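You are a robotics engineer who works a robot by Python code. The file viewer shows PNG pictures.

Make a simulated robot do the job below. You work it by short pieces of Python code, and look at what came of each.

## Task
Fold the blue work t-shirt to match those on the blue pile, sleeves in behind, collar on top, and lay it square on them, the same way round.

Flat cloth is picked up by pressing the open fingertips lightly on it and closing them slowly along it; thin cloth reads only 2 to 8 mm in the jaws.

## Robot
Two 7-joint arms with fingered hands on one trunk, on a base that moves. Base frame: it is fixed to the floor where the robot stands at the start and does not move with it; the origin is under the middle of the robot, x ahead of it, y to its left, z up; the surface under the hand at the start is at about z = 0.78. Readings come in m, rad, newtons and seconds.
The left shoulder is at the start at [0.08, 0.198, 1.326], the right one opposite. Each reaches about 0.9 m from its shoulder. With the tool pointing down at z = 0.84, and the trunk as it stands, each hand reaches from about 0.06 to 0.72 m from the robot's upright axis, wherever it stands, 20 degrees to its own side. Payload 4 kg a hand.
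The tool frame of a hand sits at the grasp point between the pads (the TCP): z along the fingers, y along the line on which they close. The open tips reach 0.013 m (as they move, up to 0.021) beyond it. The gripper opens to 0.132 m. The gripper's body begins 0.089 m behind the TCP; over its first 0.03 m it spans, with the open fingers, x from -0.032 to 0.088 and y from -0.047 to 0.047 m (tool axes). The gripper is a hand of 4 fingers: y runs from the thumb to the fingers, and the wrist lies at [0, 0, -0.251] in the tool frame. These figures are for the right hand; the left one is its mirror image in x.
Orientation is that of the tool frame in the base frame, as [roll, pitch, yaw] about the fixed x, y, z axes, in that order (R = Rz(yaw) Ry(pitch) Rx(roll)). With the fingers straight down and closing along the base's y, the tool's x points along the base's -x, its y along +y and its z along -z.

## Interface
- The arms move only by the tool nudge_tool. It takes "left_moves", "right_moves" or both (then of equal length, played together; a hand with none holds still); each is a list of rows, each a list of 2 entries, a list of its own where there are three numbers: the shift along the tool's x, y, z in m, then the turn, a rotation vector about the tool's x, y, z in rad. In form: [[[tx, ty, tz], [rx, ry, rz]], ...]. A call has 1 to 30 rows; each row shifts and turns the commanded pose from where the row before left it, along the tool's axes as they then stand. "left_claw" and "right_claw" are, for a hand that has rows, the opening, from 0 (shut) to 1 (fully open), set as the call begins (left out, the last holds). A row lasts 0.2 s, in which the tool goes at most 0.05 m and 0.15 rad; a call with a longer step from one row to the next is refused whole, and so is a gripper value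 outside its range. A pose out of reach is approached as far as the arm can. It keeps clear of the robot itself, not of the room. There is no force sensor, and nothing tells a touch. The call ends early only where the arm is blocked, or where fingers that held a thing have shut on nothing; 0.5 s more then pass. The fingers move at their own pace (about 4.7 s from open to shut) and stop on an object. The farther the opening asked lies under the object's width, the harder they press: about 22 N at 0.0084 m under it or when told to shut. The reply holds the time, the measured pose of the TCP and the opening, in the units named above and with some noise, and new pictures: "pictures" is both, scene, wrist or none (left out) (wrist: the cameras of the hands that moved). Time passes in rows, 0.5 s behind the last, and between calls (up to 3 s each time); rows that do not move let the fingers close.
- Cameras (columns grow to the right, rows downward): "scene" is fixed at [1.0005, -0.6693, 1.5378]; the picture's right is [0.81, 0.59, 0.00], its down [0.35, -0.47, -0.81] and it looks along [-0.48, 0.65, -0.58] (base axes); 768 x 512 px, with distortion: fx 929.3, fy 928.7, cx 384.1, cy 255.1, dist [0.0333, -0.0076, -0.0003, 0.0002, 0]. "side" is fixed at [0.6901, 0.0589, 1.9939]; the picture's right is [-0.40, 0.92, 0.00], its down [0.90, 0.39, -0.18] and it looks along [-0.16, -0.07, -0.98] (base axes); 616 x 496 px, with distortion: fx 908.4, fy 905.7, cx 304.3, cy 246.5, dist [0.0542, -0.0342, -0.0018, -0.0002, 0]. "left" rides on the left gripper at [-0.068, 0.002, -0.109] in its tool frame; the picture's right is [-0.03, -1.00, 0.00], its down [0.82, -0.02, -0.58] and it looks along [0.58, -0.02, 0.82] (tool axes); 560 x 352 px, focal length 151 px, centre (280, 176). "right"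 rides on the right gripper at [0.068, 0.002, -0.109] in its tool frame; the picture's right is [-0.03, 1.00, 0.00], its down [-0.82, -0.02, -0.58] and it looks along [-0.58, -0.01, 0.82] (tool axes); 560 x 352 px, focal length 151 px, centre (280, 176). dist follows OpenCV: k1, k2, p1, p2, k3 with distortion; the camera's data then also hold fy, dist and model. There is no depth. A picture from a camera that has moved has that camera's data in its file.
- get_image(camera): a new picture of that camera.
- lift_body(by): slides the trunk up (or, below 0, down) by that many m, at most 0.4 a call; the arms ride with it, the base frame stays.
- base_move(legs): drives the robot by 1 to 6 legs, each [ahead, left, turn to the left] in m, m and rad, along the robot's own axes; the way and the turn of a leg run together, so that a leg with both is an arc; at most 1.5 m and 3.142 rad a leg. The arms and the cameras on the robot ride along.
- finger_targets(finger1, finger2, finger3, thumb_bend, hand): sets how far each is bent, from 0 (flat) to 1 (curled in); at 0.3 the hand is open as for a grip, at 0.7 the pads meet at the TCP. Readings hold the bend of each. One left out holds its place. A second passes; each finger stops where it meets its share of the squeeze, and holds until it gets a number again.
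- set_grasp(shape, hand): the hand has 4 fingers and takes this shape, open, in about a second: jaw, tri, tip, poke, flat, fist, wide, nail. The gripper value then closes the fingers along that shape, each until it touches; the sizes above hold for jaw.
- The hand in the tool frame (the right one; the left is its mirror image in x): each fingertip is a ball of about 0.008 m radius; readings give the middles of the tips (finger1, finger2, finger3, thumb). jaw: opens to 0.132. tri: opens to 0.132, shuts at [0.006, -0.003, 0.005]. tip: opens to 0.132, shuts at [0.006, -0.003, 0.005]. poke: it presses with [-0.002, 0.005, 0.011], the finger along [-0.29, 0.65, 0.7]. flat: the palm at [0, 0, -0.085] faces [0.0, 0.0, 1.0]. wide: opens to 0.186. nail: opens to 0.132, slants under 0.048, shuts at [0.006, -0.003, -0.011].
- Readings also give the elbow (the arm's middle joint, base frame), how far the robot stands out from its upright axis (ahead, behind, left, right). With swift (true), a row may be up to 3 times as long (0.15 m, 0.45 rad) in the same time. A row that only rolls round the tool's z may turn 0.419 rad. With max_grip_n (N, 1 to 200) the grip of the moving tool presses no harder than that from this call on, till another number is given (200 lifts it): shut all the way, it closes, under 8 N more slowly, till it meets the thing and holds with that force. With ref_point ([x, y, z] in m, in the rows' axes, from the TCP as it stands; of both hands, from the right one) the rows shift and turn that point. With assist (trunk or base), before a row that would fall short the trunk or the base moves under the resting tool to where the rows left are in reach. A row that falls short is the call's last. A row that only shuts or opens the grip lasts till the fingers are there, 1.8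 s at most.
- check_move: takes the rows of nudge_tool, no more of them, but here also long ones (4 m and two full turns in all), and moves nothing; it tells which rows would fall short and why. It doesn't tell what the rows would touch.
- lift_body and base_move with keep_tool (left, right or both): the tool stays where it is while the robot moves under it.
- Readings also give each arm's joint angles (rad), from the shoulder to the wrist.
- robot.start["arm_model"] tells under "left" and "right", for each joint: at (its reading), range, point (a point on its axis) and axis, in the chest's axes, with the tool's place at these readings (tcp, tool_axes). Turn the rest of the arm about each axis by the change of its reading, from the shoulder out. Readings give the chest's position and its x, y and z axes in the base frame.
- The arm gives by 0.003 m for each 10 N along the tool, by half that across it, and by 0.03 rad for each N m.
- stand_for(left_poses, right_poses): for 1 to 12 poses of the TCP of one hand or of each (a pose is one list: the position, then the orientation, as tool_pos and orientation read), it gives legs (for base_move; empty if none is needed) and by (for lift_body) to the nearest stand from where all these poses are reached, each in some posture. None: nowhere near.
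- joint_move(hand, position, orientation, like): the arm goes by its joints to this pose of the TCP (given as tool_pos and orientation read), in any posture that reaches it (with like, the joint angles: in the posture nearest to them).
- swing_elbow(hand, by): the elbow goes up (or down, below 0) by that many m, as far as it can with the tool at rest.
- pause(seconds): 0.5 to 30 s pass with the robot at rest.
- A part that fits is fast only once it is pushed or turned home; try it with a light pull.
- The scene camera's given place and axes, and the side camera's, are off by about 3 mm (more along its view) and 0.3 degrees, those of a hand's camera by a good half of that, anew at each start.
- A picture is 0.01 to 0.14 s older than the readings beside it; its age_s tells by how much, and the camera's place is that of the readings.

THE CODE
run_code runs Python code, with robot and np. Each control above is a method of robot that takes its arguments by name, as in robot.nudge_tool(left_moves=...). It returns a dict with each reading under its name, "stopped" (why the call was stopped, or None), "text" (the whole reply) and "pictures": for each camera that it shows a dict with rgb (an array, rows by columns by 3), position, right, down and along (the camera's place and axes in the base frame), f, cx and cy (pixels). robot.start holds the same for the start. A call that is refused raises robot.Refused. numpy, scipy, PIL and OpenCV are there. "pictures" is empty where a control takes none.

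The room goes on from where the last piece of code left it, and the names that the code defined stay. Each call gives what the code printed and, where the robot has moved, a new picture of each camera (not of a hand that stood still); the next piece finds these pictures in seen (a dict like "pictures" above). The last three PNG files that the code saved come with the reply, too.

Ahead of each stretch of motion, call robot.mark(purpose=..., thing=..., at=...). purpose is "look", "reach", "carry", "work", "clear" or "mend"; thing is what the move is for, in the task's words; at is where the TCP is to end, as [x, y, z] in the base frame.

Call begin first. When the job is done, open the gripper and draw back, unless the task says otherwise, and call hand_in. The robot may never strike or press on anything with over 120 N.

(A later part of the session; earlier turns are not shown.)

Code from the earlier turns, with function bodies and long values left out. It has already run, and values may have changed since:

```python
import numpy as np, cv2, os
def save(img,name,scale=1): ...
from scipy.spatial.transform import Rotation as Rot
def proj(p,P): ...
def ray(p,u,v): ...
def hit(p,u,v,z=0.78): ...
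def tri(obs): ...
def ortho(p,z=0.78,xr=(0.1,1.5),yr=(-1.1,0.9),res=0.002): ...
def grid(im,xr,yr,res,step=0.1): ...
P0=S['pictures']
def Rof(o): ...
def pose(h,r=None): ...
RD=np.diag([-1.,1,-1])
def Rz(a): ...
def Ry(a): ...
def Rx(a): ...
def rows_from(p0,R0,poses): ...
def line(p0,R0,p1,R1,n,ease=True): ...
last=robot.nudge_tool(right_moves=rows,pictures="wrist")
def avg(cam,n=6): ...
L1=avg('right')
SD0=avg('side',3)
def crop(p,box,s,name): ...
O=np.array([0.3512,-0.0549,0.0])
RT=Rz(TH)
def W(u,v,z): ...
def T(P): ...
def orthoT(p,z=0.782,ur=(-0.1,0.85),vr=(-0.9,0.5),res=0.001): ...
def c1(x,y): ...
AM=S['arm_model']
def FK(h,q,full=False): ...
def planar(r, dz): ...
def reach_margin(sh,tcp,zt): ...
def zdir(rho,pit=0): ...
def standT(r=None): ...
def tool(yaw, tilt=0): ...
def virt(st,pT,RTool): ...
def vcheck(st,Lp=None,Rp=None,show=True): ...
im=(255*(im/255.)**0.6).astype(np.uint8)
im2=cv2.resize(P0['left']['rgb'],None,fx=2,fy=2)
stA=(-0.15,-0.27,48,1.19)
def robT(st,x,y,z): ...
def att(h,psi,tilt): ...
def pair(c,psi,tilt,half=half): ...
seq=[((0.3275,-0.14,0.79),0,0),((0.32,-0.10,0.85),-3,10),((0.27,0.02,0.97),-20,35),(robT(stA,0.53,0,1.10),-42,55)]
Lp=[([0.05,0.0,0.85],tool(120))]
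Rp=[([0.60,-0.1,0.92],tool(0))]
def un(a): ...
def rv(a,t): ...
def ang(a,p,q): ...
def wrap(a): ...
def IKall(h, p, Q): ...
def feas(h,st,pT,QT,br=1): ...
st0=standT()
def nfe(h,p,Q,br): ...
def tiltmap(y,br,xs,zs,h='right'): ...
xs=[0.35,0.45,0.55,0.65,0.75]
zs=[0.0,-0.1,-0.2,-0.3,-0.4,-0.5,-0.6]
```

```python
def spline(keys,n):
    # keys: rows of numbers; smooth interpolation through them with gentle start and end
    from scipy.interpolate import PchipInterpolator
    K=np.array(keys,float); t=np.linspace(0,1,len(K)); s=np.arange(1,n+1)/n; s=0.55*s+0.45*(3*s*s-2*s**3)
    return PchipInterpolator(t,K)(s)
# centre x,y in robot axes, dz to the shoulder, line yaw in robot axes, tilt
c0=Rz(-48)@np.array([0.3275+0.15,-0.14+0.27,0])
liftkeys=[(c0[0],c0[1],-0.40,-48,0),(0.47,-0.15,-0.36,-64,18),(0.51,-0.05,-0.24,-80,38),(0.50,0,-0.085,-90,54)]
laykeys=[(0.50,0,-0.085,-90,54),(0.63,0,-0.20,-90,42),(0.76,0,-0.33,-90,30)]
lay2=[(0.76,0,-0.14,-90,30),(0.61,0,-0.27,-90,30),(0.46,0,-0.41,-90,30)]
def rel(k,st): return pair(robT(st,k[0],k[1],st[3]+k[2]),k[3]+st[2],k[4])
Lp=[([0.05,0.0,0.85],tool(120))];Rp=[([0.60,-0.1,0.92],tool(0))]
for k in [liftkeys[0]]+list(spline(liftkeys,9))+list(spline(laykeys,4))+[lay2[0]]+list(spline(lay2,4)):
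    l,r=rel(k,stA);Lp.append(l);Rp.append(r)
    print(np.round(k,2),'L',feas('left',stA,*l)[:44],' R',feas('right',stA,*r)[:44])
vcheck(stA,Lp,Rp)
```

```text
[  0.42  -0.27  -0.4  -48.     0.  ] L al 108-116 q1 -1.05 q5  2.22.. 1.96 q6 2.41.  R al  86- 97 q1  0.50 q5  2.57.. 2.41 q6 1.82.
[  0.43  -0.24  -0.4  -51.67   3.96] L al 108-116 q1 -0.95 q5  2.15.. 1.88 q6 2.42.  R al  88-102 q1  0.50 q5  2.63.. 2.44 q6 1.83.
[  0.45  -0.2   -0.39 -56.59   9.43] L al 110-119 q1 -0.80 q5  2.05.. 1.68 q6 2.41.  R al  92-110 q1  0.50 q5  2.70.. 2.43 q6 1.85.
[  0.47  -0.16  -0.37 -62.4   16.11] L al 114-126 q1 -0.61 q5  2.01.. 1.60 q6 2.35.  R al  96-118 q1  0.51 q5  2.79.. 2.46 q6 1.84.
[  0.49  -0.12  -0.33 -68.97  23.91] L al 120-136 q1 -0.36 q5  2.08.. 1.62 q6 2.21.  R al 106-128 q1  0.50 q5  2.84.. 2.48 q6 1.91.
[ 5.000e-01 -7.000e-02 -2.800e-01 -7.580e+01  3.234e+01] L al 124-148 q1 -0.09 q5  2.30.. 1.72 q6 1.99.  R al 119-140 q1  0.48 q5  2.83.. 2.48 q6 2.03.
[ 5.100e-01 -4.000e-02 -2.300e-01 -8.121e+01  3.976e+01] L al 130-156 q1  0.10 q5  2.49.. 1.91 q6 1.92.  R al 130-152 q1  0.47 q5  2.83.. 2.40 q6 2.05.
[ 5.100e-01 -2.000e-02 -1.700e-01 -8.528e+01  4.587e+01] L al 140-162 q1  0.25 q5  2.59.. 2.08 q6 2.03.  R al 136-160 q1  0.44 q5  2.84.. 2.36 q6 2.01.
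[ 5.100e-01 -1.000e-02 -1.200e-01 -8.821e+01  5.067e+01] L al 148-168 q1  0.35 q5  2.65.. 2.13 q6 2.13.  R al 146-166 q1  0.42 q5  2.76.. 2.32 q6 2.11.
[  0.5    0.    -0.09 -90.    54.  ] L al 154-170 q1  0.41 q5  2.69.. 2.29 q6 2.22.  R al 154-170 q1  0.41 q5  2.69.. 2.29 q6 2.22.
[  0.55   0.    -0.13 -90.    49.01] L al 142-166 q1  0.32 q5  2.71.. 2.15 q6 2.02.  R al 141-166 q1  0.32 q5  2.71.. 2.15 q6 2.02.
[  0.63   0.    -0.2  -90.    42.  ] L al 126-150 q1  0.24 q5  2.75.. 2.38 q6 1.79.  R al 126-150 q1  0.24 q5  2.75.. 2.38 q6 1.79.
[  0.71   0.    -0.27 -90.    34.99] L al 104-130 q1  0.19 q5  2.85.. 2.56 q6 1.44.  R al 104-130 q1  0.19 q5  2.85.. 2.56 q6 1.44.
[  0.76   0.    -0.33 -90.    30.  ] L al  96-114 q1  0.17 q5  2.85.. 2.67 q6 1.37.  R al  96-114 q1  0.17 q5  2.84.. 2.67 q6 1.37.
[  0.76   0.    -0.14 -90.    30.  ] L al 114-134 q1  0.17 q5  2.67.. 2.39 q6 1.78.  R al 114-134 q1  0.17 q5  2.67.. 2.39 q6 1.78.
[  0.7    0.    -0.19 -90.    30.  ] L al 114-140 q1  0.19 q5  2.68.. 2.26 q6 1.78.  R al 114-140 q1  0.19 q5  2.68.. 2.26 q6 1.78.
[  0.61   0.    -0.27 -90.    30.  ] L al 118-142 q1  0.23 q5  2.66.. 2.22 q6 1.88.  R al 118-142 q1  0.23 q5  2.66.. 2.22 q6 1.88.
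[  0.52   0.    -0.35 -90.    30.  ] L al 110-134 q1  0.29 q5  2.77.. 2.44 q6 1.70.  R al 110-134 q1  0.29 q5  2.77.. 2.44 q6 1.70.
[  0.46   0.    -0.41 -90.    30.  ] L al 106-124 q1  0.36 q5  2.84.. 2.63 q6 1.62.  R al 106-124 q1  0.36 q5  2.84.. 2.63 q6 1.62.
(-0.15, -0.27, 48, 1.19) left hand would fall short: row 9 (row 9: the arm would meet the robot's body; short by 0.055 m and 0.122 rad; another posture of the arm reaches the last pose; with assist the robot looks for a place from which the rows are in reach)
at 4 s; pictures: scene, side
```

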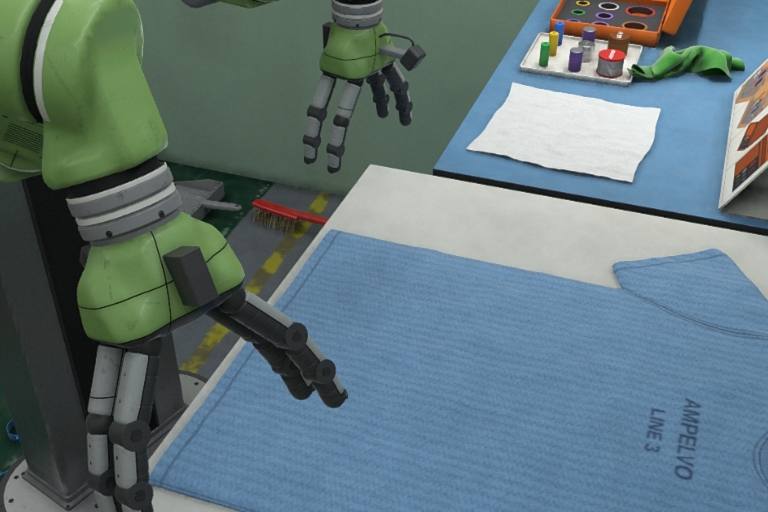

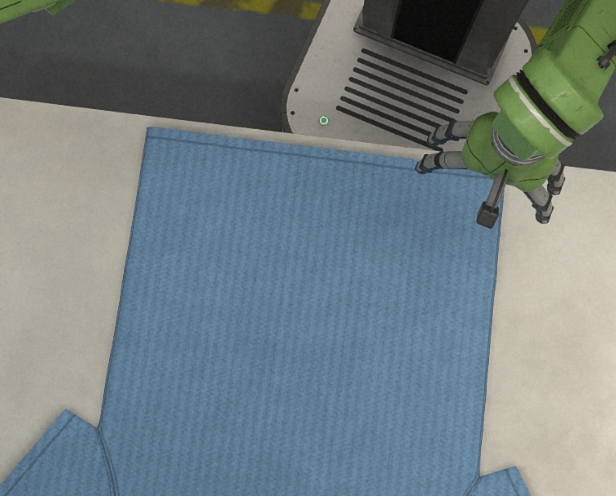

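```python
liftkeys=[(c0[0],c0[1],-0.40,-48,0),(0.50,-0.14,-0.36,-66,16),(0.57,-0.04,-0.25,-83,35),(0.56,0,-0.10,-90,50)]
laykeys=[(0.56,0,-0.10,-90,50),(0.68,0,-0.21,-90,42),(0.80,0,-0.32,-90,30)]
Lp=[([0.05,0.0,0.85],tool(120))];Rp=[([0.60,-0.1,0.92],tool(0))]
for k in [liftkeys[0]]+list(spline(liftkeys,12))+list(spline(laykeys,5)):
    l,r=rel(k,stA);Lp.append(l);Rp.append(r)
t=vcheck(stA,Lp,Rp)
def leg_to(u,v,phi):
    s=standT(); d=Rz(-s[2])@np.array([u-s[0],v-s[1],0]); th=np.radians(phi-s[2])
    if abs(th)<1e-3: return [float(d[0]),float(d[1]),float(th)]
    V=np.array([[np.sin(th),-(1-np.cos(th))],[1-np.cos(th),np.sin(th)]])/th
    a=np.linalg.solve(V,d[:2]); return [float(a[0]),float(a[1]),float(th)]
leg=leg_to(-0.152,-0.265,48); print(leg)
if 'every row' in t:
    robot.mark(purpose="reach",thing="blue t-shirt, right fold line at shoulder and hem",at=[float(a) for a in W(0.62,-0.14,0.79)])
    last=robot.base_move(legs=[leg]); print(last['stopped'],standT()); print(last['text'])
```

```text
(-0.15, -0.27, 48, 1.19) every row is in reach
[0.05394618732118054, -0.47087515046310774, 1.1219920382843482]
None (np.float64(-0.15438712424246795), np.float64(-0.2617600921992136), np.float64(47.25561103903446), 1.325)
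clock: 7.3
left_tool_pos: [0.3016, 0.0379, 0.9797]
left_orientation: [-3.142, 0.002, -2.03]
left_width: 0.1319
left_shape: jaw
left_bend: [0.3, 0.3, 0.3, 0.3]
left_fingertips: [[-0.0181, 0.074, 0.0043], [0.0186, 0.0741, 0.0054], [0.0183, -0.0734, 0.005], [-0.018, -0.0741, 0.0051]]
left_joint angles: [-0.161, -0.998, 1.665, 1.381, 1.916, 2.787, -2.637]
left_elbow: [0.132, -0.199, 1.124]
right_tool_pos: [0.939, 0.081, 1.0997]
right_orientation: [3.136, 0.435, -2.173]
right_width: 0.1319
right_shape: jaw
right_bend: [0.3, 0.3, 0.3, 0.3]
right_fingertips: [[0.018, 0.0738, 0.005], [-0.0182, 0.074, 0.0047], [-0.0174, -0.0731, 0.0047], [0.0174, -0.0745, 0.0044]]
right_joint angles: [0.365, 0.52, 0.867, 0.792, 2.475, 2.182, 0.621]
right_elbow: [0.678, -0.193, 1.184]
trunk travel left (down, up): [-0.735, 0.105]
robot x, y, heading: [0.277, -0.3496, 1.111]
stands out: [0.72, 0.28, 0.28, 0.49]
chest position: [0.2814, -0.3485, 1.325]
chest axes: [[0.4431, 0.8965, -0.0022], [-0.8965, 0.4431, 0.0013], [0.0022, 0.0014, 1.0]]
cut short: leg 1
at 7 s; pictures: scene, right, left, side
```

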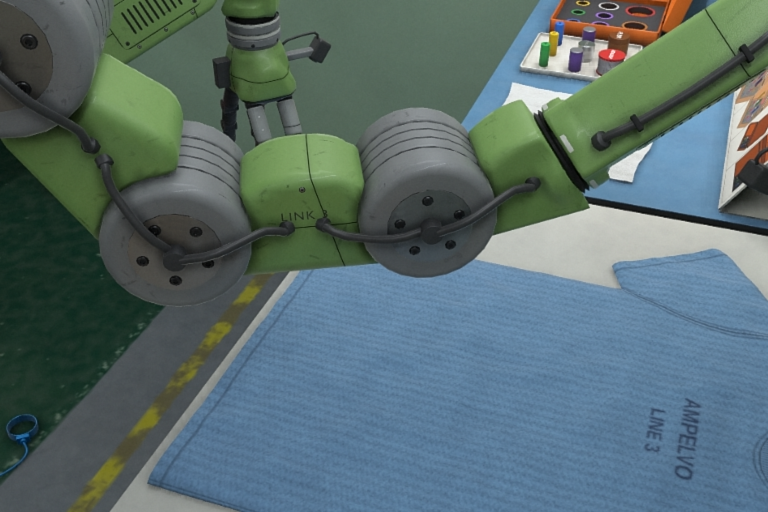

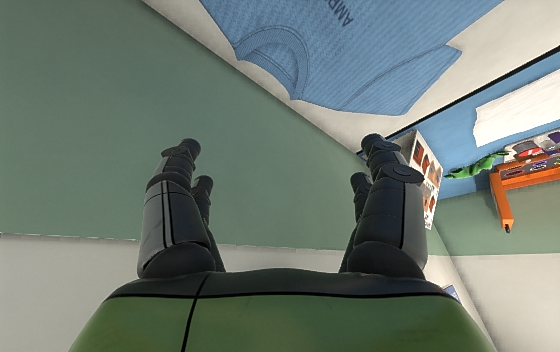

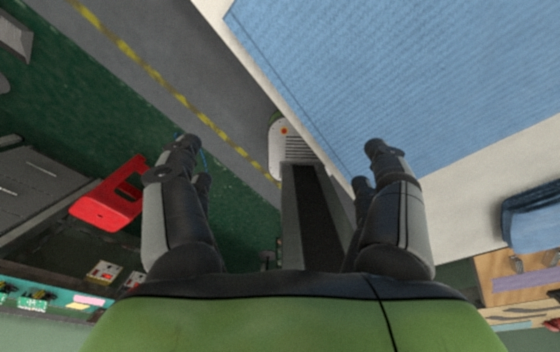

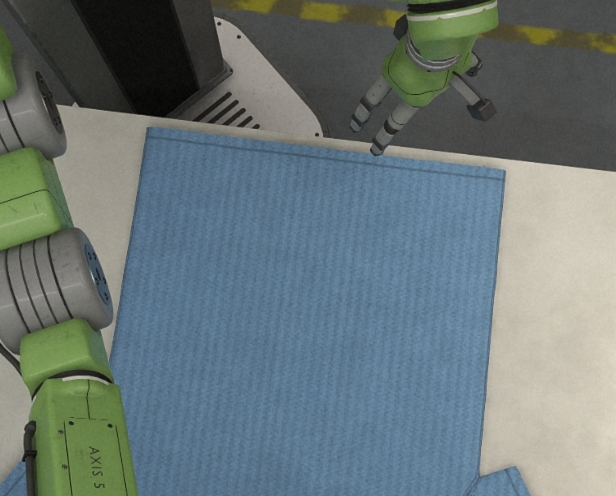

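```python
R2=avg('right',4); L2=avg('left',6); SD2=avg('side',2)
ur=(0.3,0.8);vr=(-0.45,0.5)
save(grid(orthoT(R2,0.782,ur,vr,0.0007),ur,vr,0.0007,0.05),'m2.png')
crop(L2,(460,150,560,300),8,'c3.png')
save(R2['rgb'],'r2.png',2.5)
```

```text
at 7 s; pictures: m2.png, c3.png, r2.png
```

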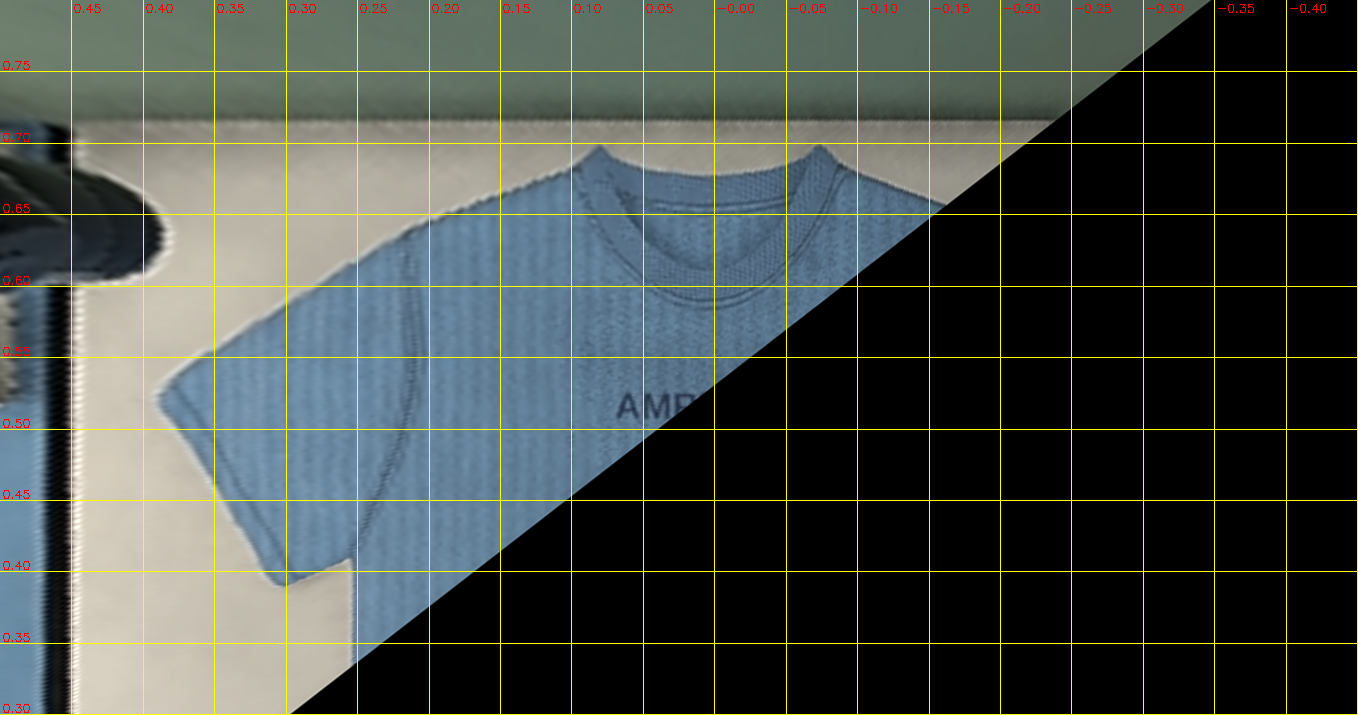

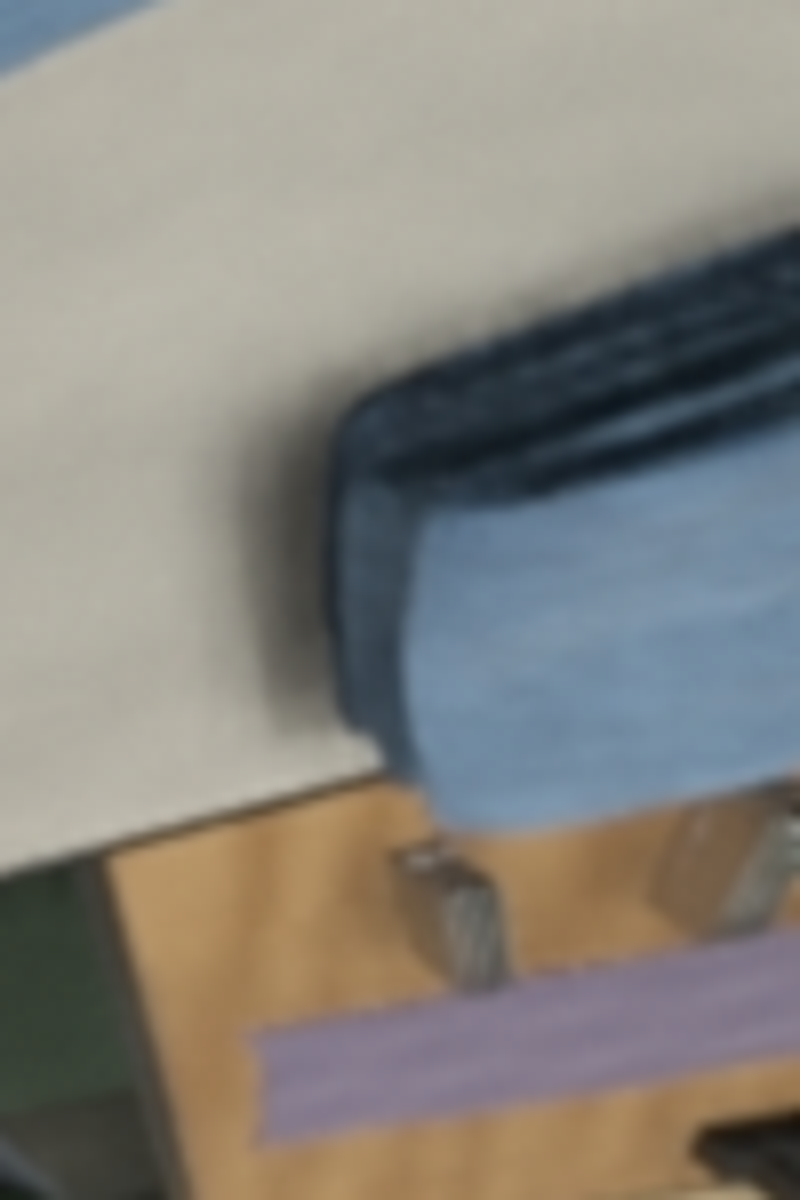

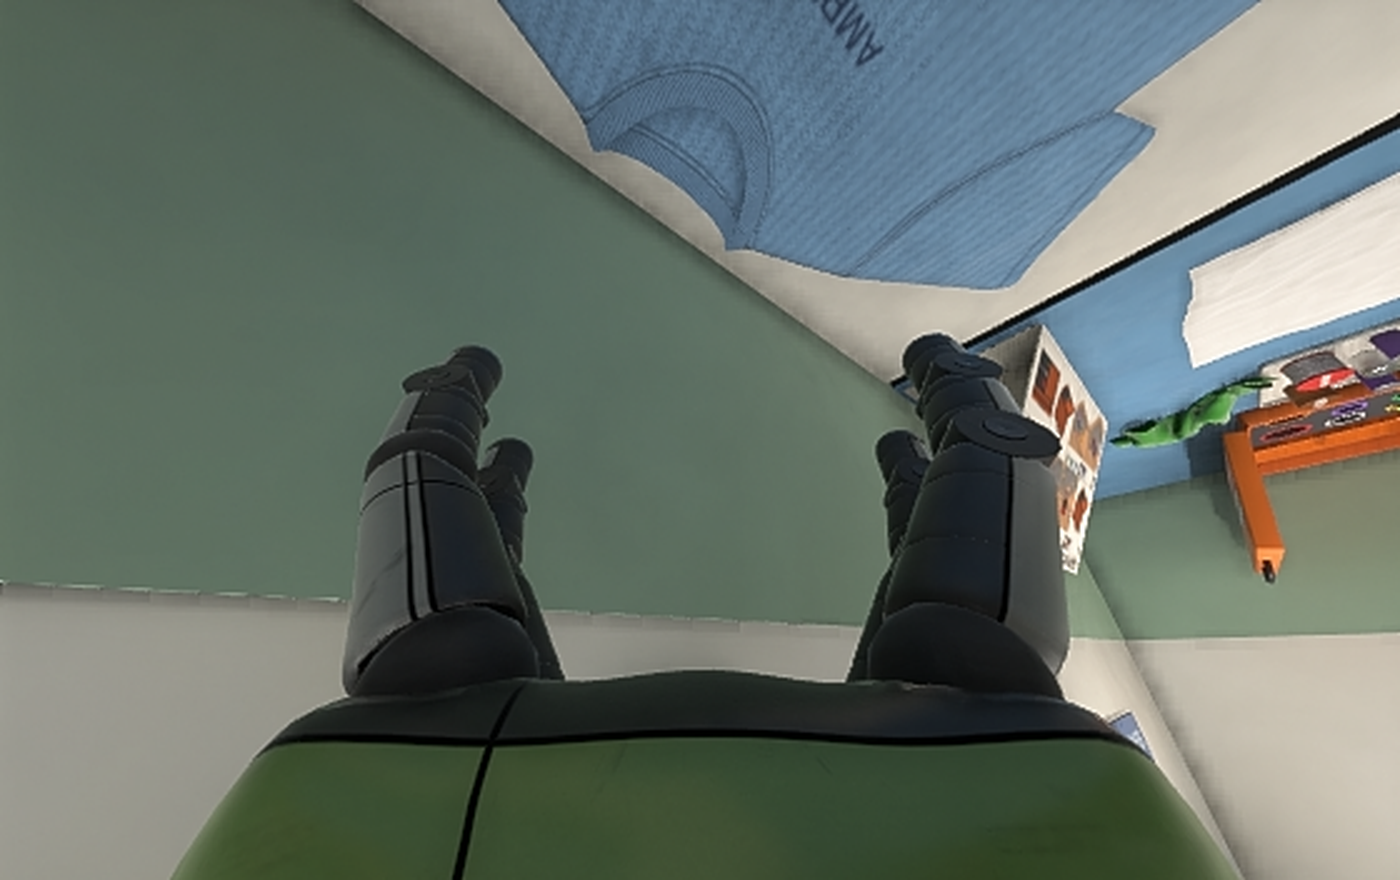

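```python
def c3(x,y): return (460+(x+0.5)/8-0.5,150+(y+0.5)/8-0.5)
for n,a,b in [('nl top',(795,178),(420,510)),('nr top',(162,525),(445,835)),('nl bottom',(828,146),(345,400))]:
    X,e=tri([(L1,*c1(*a)),(L2,*c3(*b))]); print(n,np.round(T(X),3),e)
def r2(x,y): return ((x+0.5)/2.5-0.5,(y+0.5)/2.5-0.5)
X,e=tri([(R2,*r2(1115,111)),(SD0,480,474),(P0['scene'],621,288)]); print(np.round(T(X),4),e)
X,e=tri([(R2,*r2(597,152)),(L1,*r2(1063,331))]); print(np.round(T(X),4),e)
X,e=tri([(R2,*r2(727,250)),(L1,*r2(1227,293))]); print(np.round(T(X),4),e)
X,e=tri([(L2,223.5,17),(SD2,505.5,170.5),(P0['scene'],331,229.5)]); print(np.round(T(X),4),e)
def poseT(h):
    p,Q=pose(h); return T(p),RT.T@Q
for h in ('left','right'): print(h,np.round(poseT(h)[0],3),np.round(poseT(h)[1],2))
```

```text
nl top [ 0.278 -0.476  0.823] [array([-0.4, -0.6]), array([ 0.9, -0.1])]
nr top [ 0.281 -0.734  0.83 ] [array([-0.1, -0.1]), array([0.3, 0. ])]
nl bottom [ 0.293 -0.473  0.785] [array([-0. , -0.1]), array([ 0.2, -0. ])]
[0.412  0.2485 0.7869] [array([-1.5, -0.7]), array([0.5, 1. ]), array([-1.2, -2.1])]
[ 0.704  -0.0703  0.7706] [array([-0.4,  0. ]), array([ 0.2, -0.2])]
[0.695 0.082 0.786] [array([0.7, 0.1]), array([-1. ,  0.4])]
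[0.0015 0.2501 0.7819] [array([1.2, 3. ]), array([ 1.4, -0.4]), array([ 1.5, -0.3])]
left [-0.021  0.103  0.98 ] [[-0.68 -0.73  0.  ]
 [-0.73  0.68  0.  ]
 [-0.    0.   -1.  ]]
right [ 0.602 -0.036  1.1  ] [[-0.7  -0.63  0.32]
 [-0.57  0.77  0.27]
 [-0.42  0.01 -0.91]]
at 7 s; pictures: none, as the robot has not moved
```

```python
def toW(pq): return (O+RT@np.asarray(pq[0],float),RT@pq[1])
cmd={}
def mkrows(h,posesT,start=None):
    s=start or cmd.get(h) or pose(h)
    return rows_from(s[0],s[1],[toW(q) for q in posesT])
def curT(h):
    s=cmd.get(h) or pose(h); return T(s[0]),RT.T@s[1]
def chk(Lp=None,Rp=None):
    kw={h+'_moves':mkrows(h,ps) for h,ps in (('left',Lp),('right',Rp)) if ps}
    t=robot.check_move(**kw)['text']; t='\n'.join(l for l in t.split('\n') if 'fingertips' not in l)
    mx=[(round(max(np.linalg.norm(r[0]) for r in v),3),round(max(np.linalg.norm(r[1]) for r in v),3),len(v)) for v in kw.values()]
    print(t,mx); return 'every row is in reach' in t
def report():
    print('t',last['clock'],'stopped',last['stopped'],'stand',np.round(standT(),3),[l for l in last['text'].split('\n') if 'short' in l or 'block' in l or 'bump' in l])
    for h in ('left','right'):
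        p,Q=poseT(h); s=''
        if h in cmd:
            c,C=curT(h); s=' err mm %s deg %s'%(np.round((p-c)*1000,1),np.round(np.degrees(Rot.from_matrix(Q@C.T).as_rotvec()),1))
        print(h,np.round(p,4),'w',last[h+'_width'],s,'\n    tips',last[h+'_fingertips'],'bend',last[h+'_bend'],'\n    q',last[h+'_joint angles'],'elbow',np.round(T(last[h+'_elbow']),2))
def go(Lp=None,Rp=None,**kw):
    global last
    for h,ps in (('left',Lp),('right',Rp)):
        if ps: kw[h+'_moves']=mkrows(h,ps)
    last=robot.nudge_tool(**kw)
    for h,ps in (('left',Lp),('right',Rp)):
        if ps: cmd[h]=toW(ps[-1])
    report(); return last
V0=-0.137
robot.mark(purpose="reach",thing="blue t-shirt, right fold line at shoulder and hem",at=[float(a) for a in W(0.625,V0,0.80)])
last=robot.lift_body(by=-0.135); report()
Lp=line(*curT('left'),np.array([0.035,V0,0.822]),att('left',0,0),20)
Rp=line(*curT('right'),np.array([0.625,V0,0.822]),att('right',0,0),20)
if chk(Lp,Rp): go(Lp,Rp,left_claw=0.40,right_claw=0.40)
```

```text
t 9.7 stopped None stand [-0.154 -0.262 47.256  1.193] []
left [-0.0222  0.1033  0.845 ] w 0.1319  
    tips [[-0.0181, 0.074, 0.0043], [0.0186, 0.0741, 0.0054], [0.0183, -0.0734, 0.005], [-0.018, -0.0741, 0.0051]] bend [0.3, 0.3, 0.3, 0.3] 
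    q [-0.159, -0.983, 1.641, 1.389, 1.906, 2.8, -2.649] elbow [-0.25 -0.08  0.99]
right [ 0.6015 -0.0354  0.9656] w 0.1319  
    tips [[0.018, 0.0738, 0.005], [-0.0182, 0.074, 0.0047], [-0.0174, -0.0731, 0.0047], [0.0174, -0.0745, 0.0044]] bend [0.3, 0.3, 0.3, 0.3] 
    q [0.365, 0.525, 0.845, 0.813, 2.473, 2.187, 0.618] elbow [ 0.28 -0.22  1.05]
every row is in reach [(np.float64(0.015), np.float64(0.144), 20), (np.float64(0.011), np.float64(0.05), 20)]
t 14.2 stopped None stand [-0.154 -0.262 47.256  1.193] []
left [ 0.0358 -0.1375  0.8217] w 0.0528  err mm [ 0.8 -0.5 -0.3] deg [-0.  -0.2 -0. ] 
    tips [[-0.0178, 0.0339, 0.0051], [0.0179, 0.0341, 0.005], [0.0186, -0.0339, 0.0051], [-0.0181, -0.0347, 0.0045]] bend [0.54, 0.54, 0.54, 0.54] 
    q [-1.066, -0.827, 1.415, 1.48, 1.826, 2.88, 0.496] elbow [-0.24 -0.07  0.96]
right [ 0.6259 -0.1373  0.8214] w 0.0526  err mm [ 0.9 -0.3 -0.6] deg [ 0.2 -0.2  0.3] 
    tips [[0.0181, 0.0338, 0.0047], [-0.019, 0.0341, 0.005], [-0.0185, -0.0344, 0.0052], [0.0185, -0.0348, 0.0046]] bend [0.54, 0.54, 0.54, 0.54] 
    q [0.492, 0.906, 0.328, 0.478, 2.421, 2.108, 1.178] elbow [ 0.33 -0.24  1.07]
at 14 s; pictures: scene, right, left, side
```

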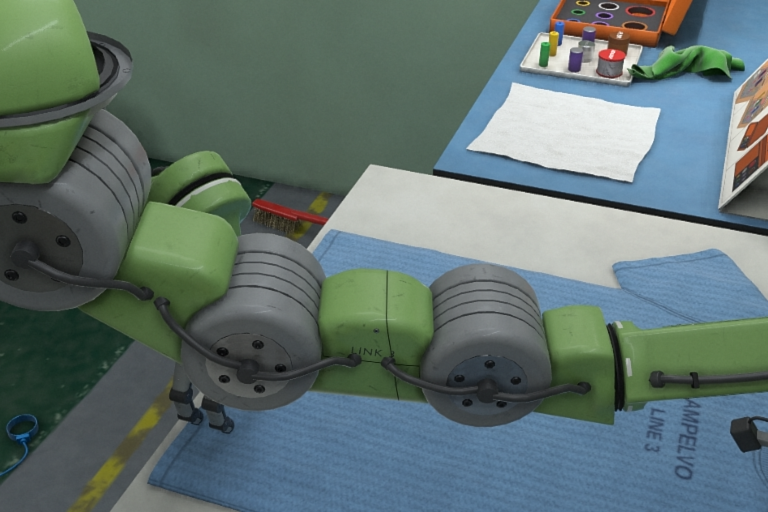

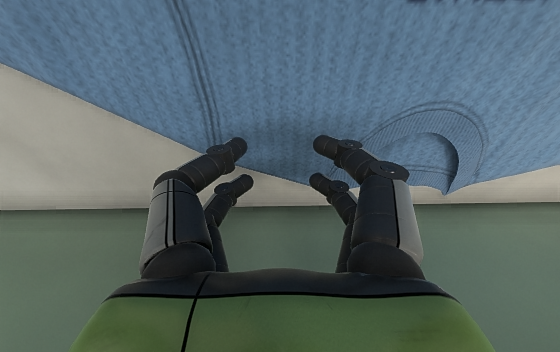

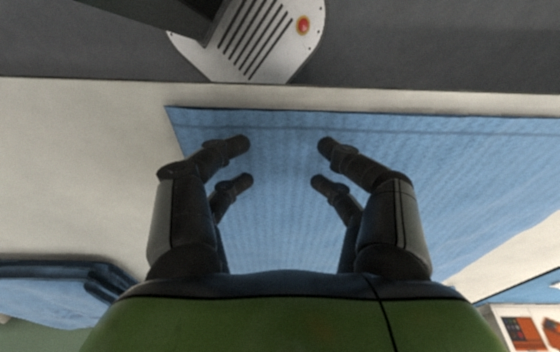

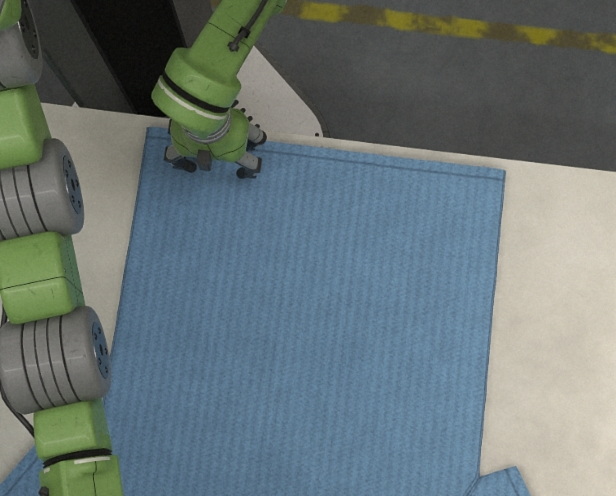

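```python
R3=avg('right',4); L3=avg('left',6)
save(R3['rgb'],'r3.png',2.5); save(L3['rgb'],'l3.png',2.5)
for z in (0.776,0.780,0.784):
    print(z,'hem corner',np.round(T(hit(L3,164,106,z)),4),'side',np.round(T(hit(SD2,147,127.5,z)),4),'hem far',np.round(T(hit(L3,555,122,z)),4),'edge',np.round(T(hit(L3,280,83,z)),4),'neck',np.round(T(hit(R3,445,195,z)),4), np.round(T(hit(R2,*r2(597,152),z)),4))
a=grid(orthoT(R3,0.782,(0.5,0.75),(-0.35,0.1),0.0005),(0.5,0.75),(-0.35,0.1),0.0005,0.05)
b=grid(orthoT(L3,0.782,(-0.05,0.2),(-0.35,0.1),0.0005),(-0.05,0.2),(-0.35,0.1),0.0005,0.05)
save(np.vstack([a,b]),'m3.png')
```

```text
0.776 hem corner [-0.0026 -0.248   0.776 ] side [-0.0009 -0.2506  0.776 ] hem far [0.0021 0.1346 0.776 ] edge [-0.0239 -0.1394  0.776 ] neck [0.7054 0.0916 0.776 ] [ 0.701 -0.07   0.776]
0.78 hem corner [-0.0034 -0.2451  0.78  ] side [ 3.000e-04 -2.497e-01  7.800e-01] hem far [0.0012 0.1275 0.78  ] edge [-0.0241 -0.1394  0.78  ] neck [0.7016 0.0858 0.78  ] [ 0.6991 -0.0704  0.78  ]
0.784 hem corner [-0.0043 -0.2423  0.784 ] side [ 0.0015 -0.2488  0.784 ] hem far [2.000e-04 1.203e-01 7.840e-01] edge [-0.0244 -0.1394  0.784 ] neck [0.6978 0.0799 0.784 ] [ 0.6973 -0.0707  0.784 ]
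at 14 s; pictures: r3.png, l3.png, m3.png
```

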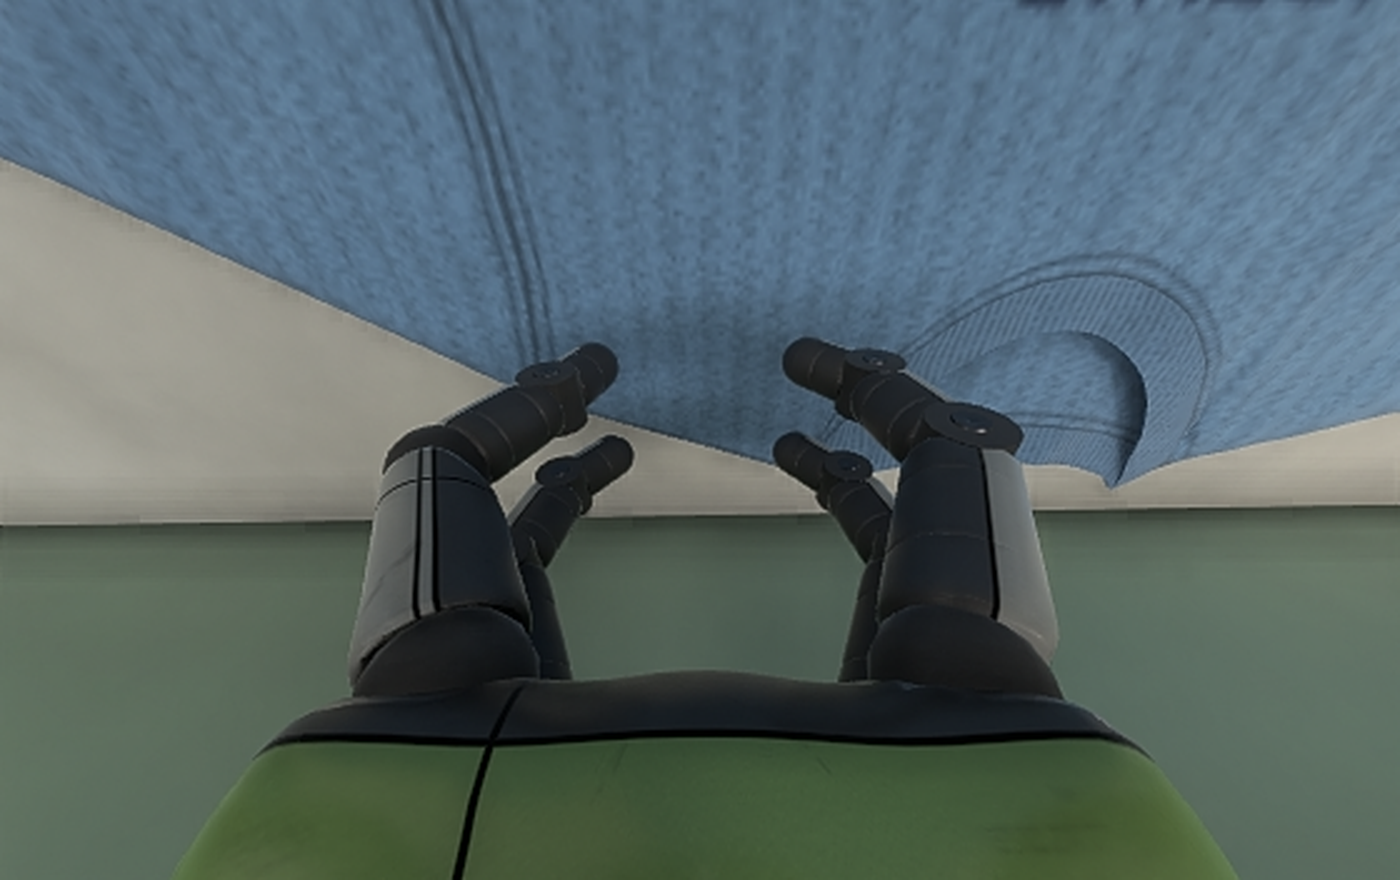

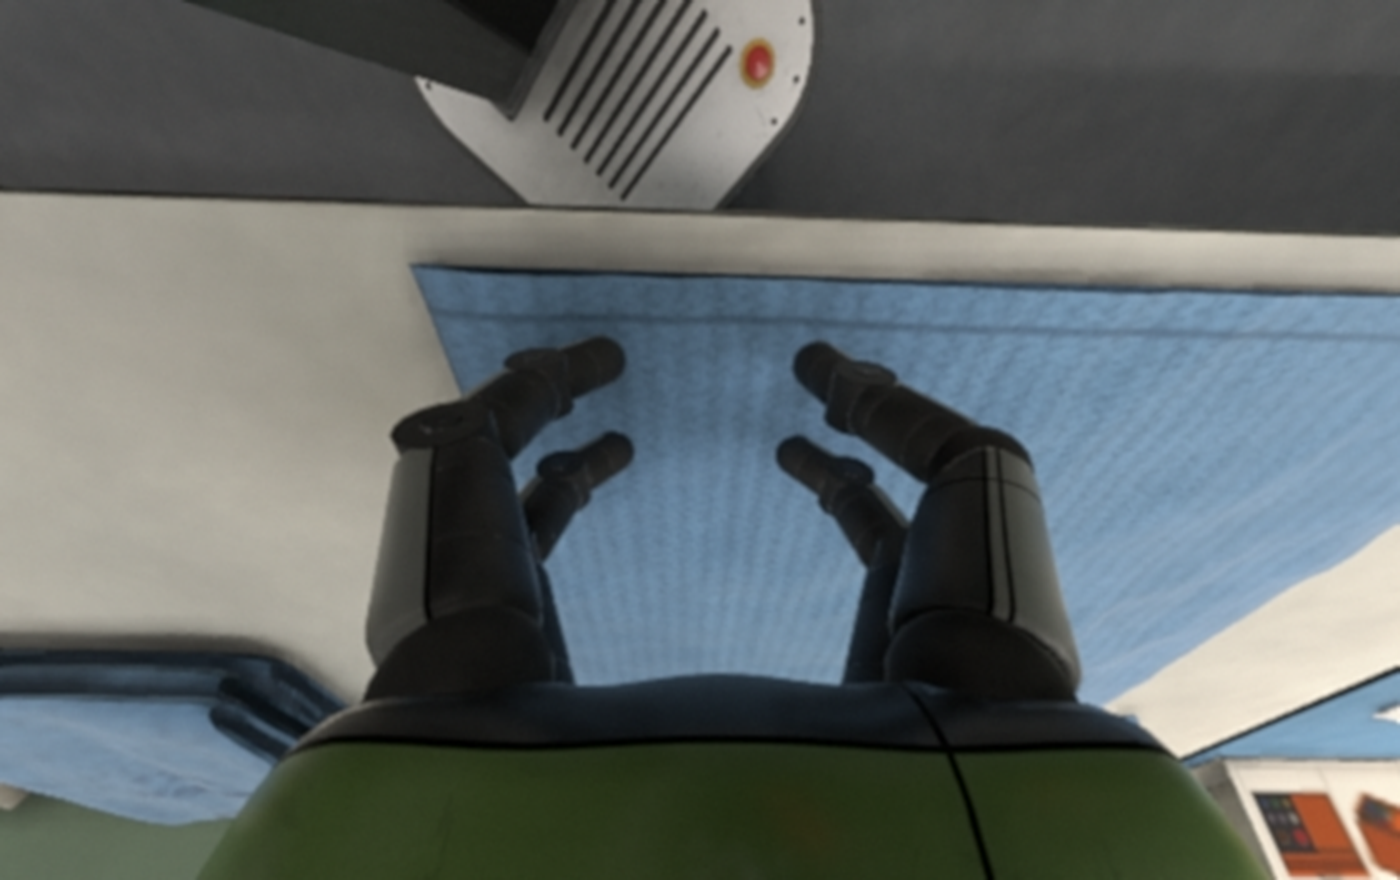

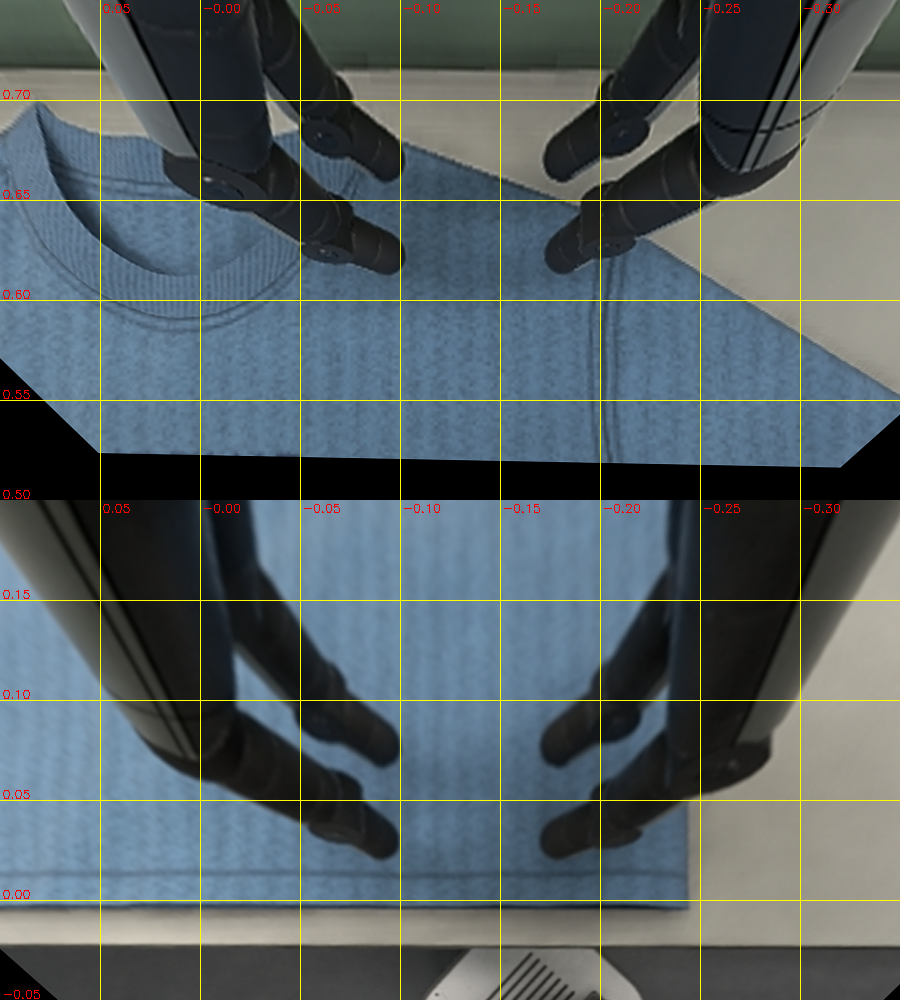

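```python
V0=-0.134
Lp=line(*curT('left'),np.array([0.032,V0,0.7925]),att('left',0,0),5)
Rp=line(*curT('right'),np.array([0.623,V0,0.7925]),att('right',0,0),5)
r=go(Lp,Rp,pictures='wrist')
crop(r['pictures']['left'],(180,70,380,220),6,'a.png'); crop(r['pictures']['right'],(180,70,380,220),6,'b.png')
```

```text
t 15.9 stopped None stand [-0.154 -0.262 47.256  1.194] []
left [ 0.0335 -0.1346  0.7964] w 0.0531  err mm [ 1.5 -0.6  3.9] deg [-0.2 -0.5 -0.1] 
    tips [[-0.0182, 0.0351, 0.0055], [0.0183, 0.0351, 0.005], [0.0186, -0.0339, 0.0051], [-0.0181, -0.0347, 0.0045]] bend [0.54, 0.54, 0.54, 0.54] 
    q [-1.054, -0.78, 1.267, 1.548, 1.962, 2.737, 0.616] elbow [-0.25 -0.07  0.94]
right [ 0.624  -0.1341  0.795 ] w 0.0526  err mm [ 1.  -0.1  2.5] deg [ 0.3 -0.4  0.3] 
    tips [[0.0181, 0.0338, 0.0047], [-0.019, 0.0341, 0.005], [-0.0181, -0.0348, 0.0049], [0.0185, -0.0348, 0.0046]] bend [0.54, 0.54, 0.54, 0.54] 
    q [0.487, 0.923, 0.239, 0.487, 2.477, 2.011, 1.237] elbow [ 0.33 -0.24  1.06]
at 16 s; pictures: scene, right, left, side, a.png, b.png
```

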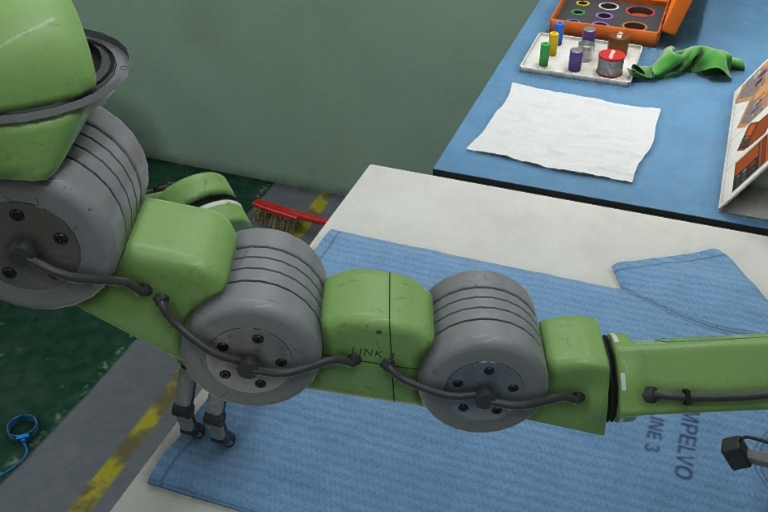

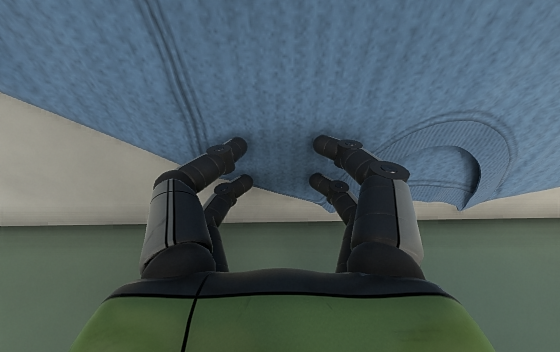

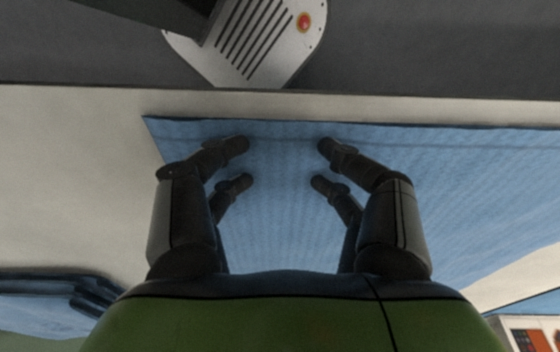

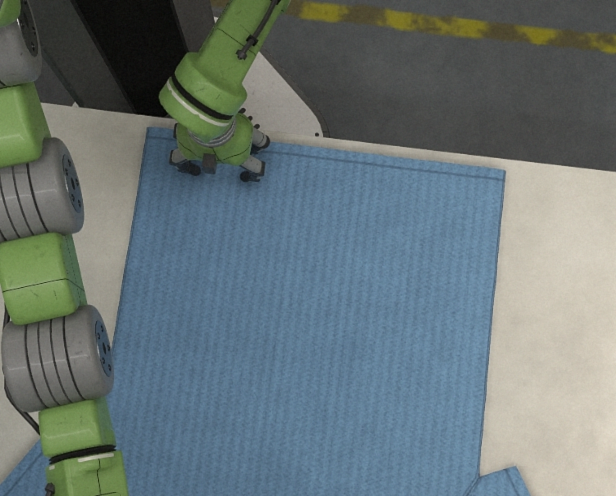

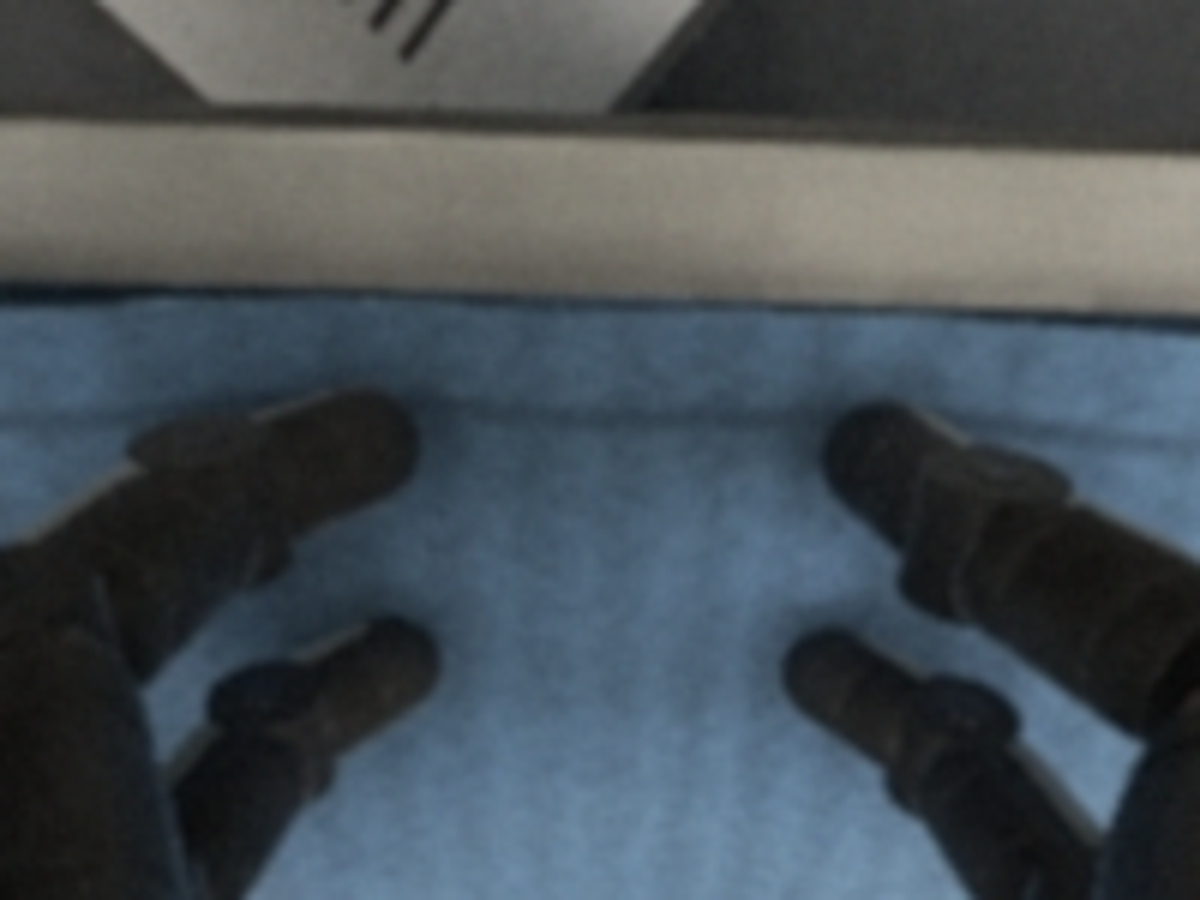

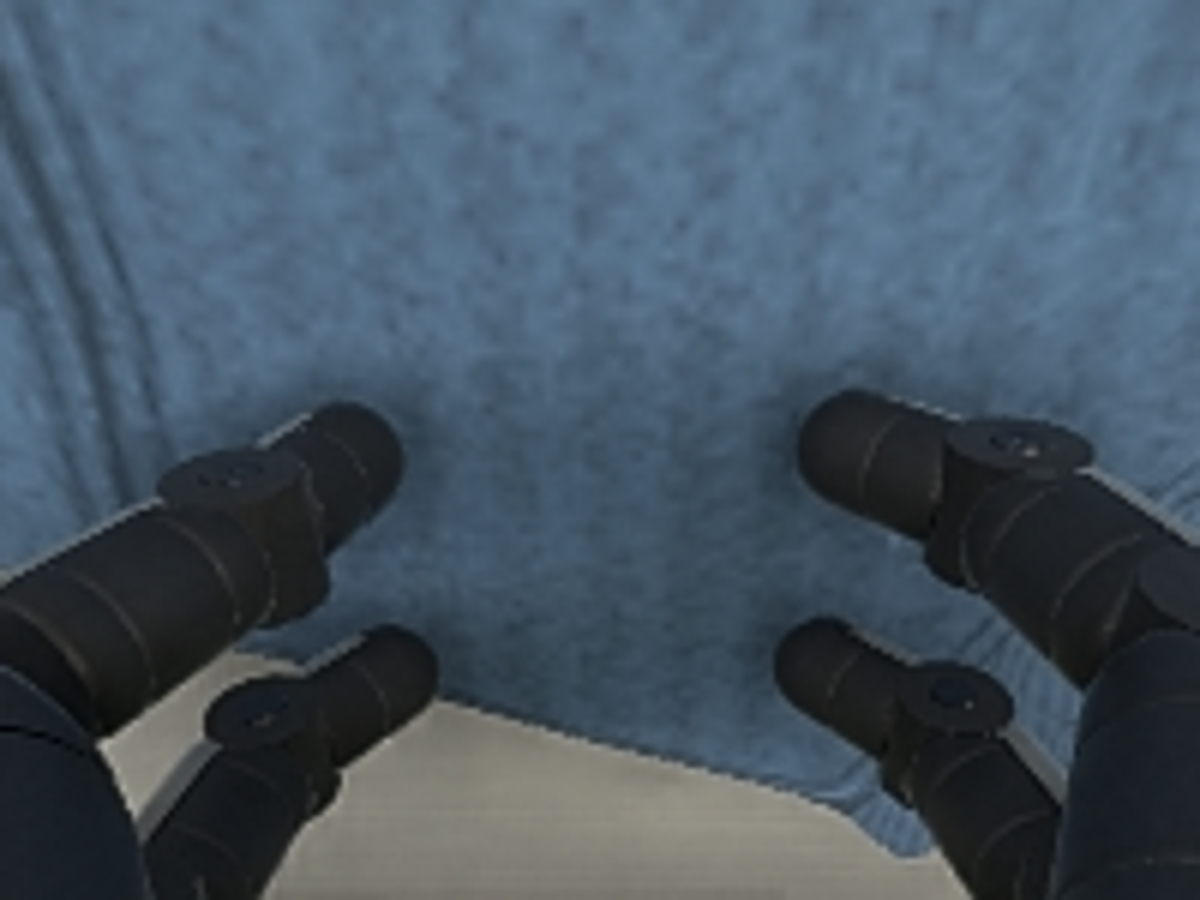

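```python
def hold(h,n): return [curT(h)]*n
r=go(hold('left',2),hold('right',2),left_claw=0,right_claw=0,pictures='wrist')
crop(r['pictures']['left'],(180,70,380,220),6,'a.png'); crop(r['pictures']['right'],(180,70,380,220),6,'b.png')
```

```text
t 19.1 stopped None stand [-0.154 -0.262 47.256  1.194] []
left [ 0.0334 -0.1344  0.7967] w 0.0  err mm [ 1.4 -0.4  4.2] deg [-0.1 -0.6 -0.1] 
    tips [[-0.018, 0.0108, 0.0053], [0.0183, 0.009, 0.0067], [0.018, -0.0079, 0.0043], [-0.0182, -0.0053, 0.0047]] bend [0.68, 0.69, 0.7, 0.7] 
    q [-1.054, -0.782, 1.269, 1.548, 1.96, 2.737, 0.616] elbow [-0.25 -0.07  0.94]
right [ 0.624  -0.1341  0.7959] w 0.0  err mm [ 1.  -0.1  3.4] deg [ 0.2 -0.4  0.3] 
    tips [[0.0186, 0.0118, 0.0054], [-0.0186, 0.0104, 0.0059], [-0.0178, -0.0071, 0.0064], [0.0184, -0.0054, 0.0057]] bend [0.68, 0.68, 0.7, 0.7] 
    q [0.487, 0.925, 0.239, 0.487, 2.475, 2.014, 1.236] elbow [ 0.33 -0.24  1.06]
at 20 s; pictures: scene, right, left, side, a.png, b.png
```

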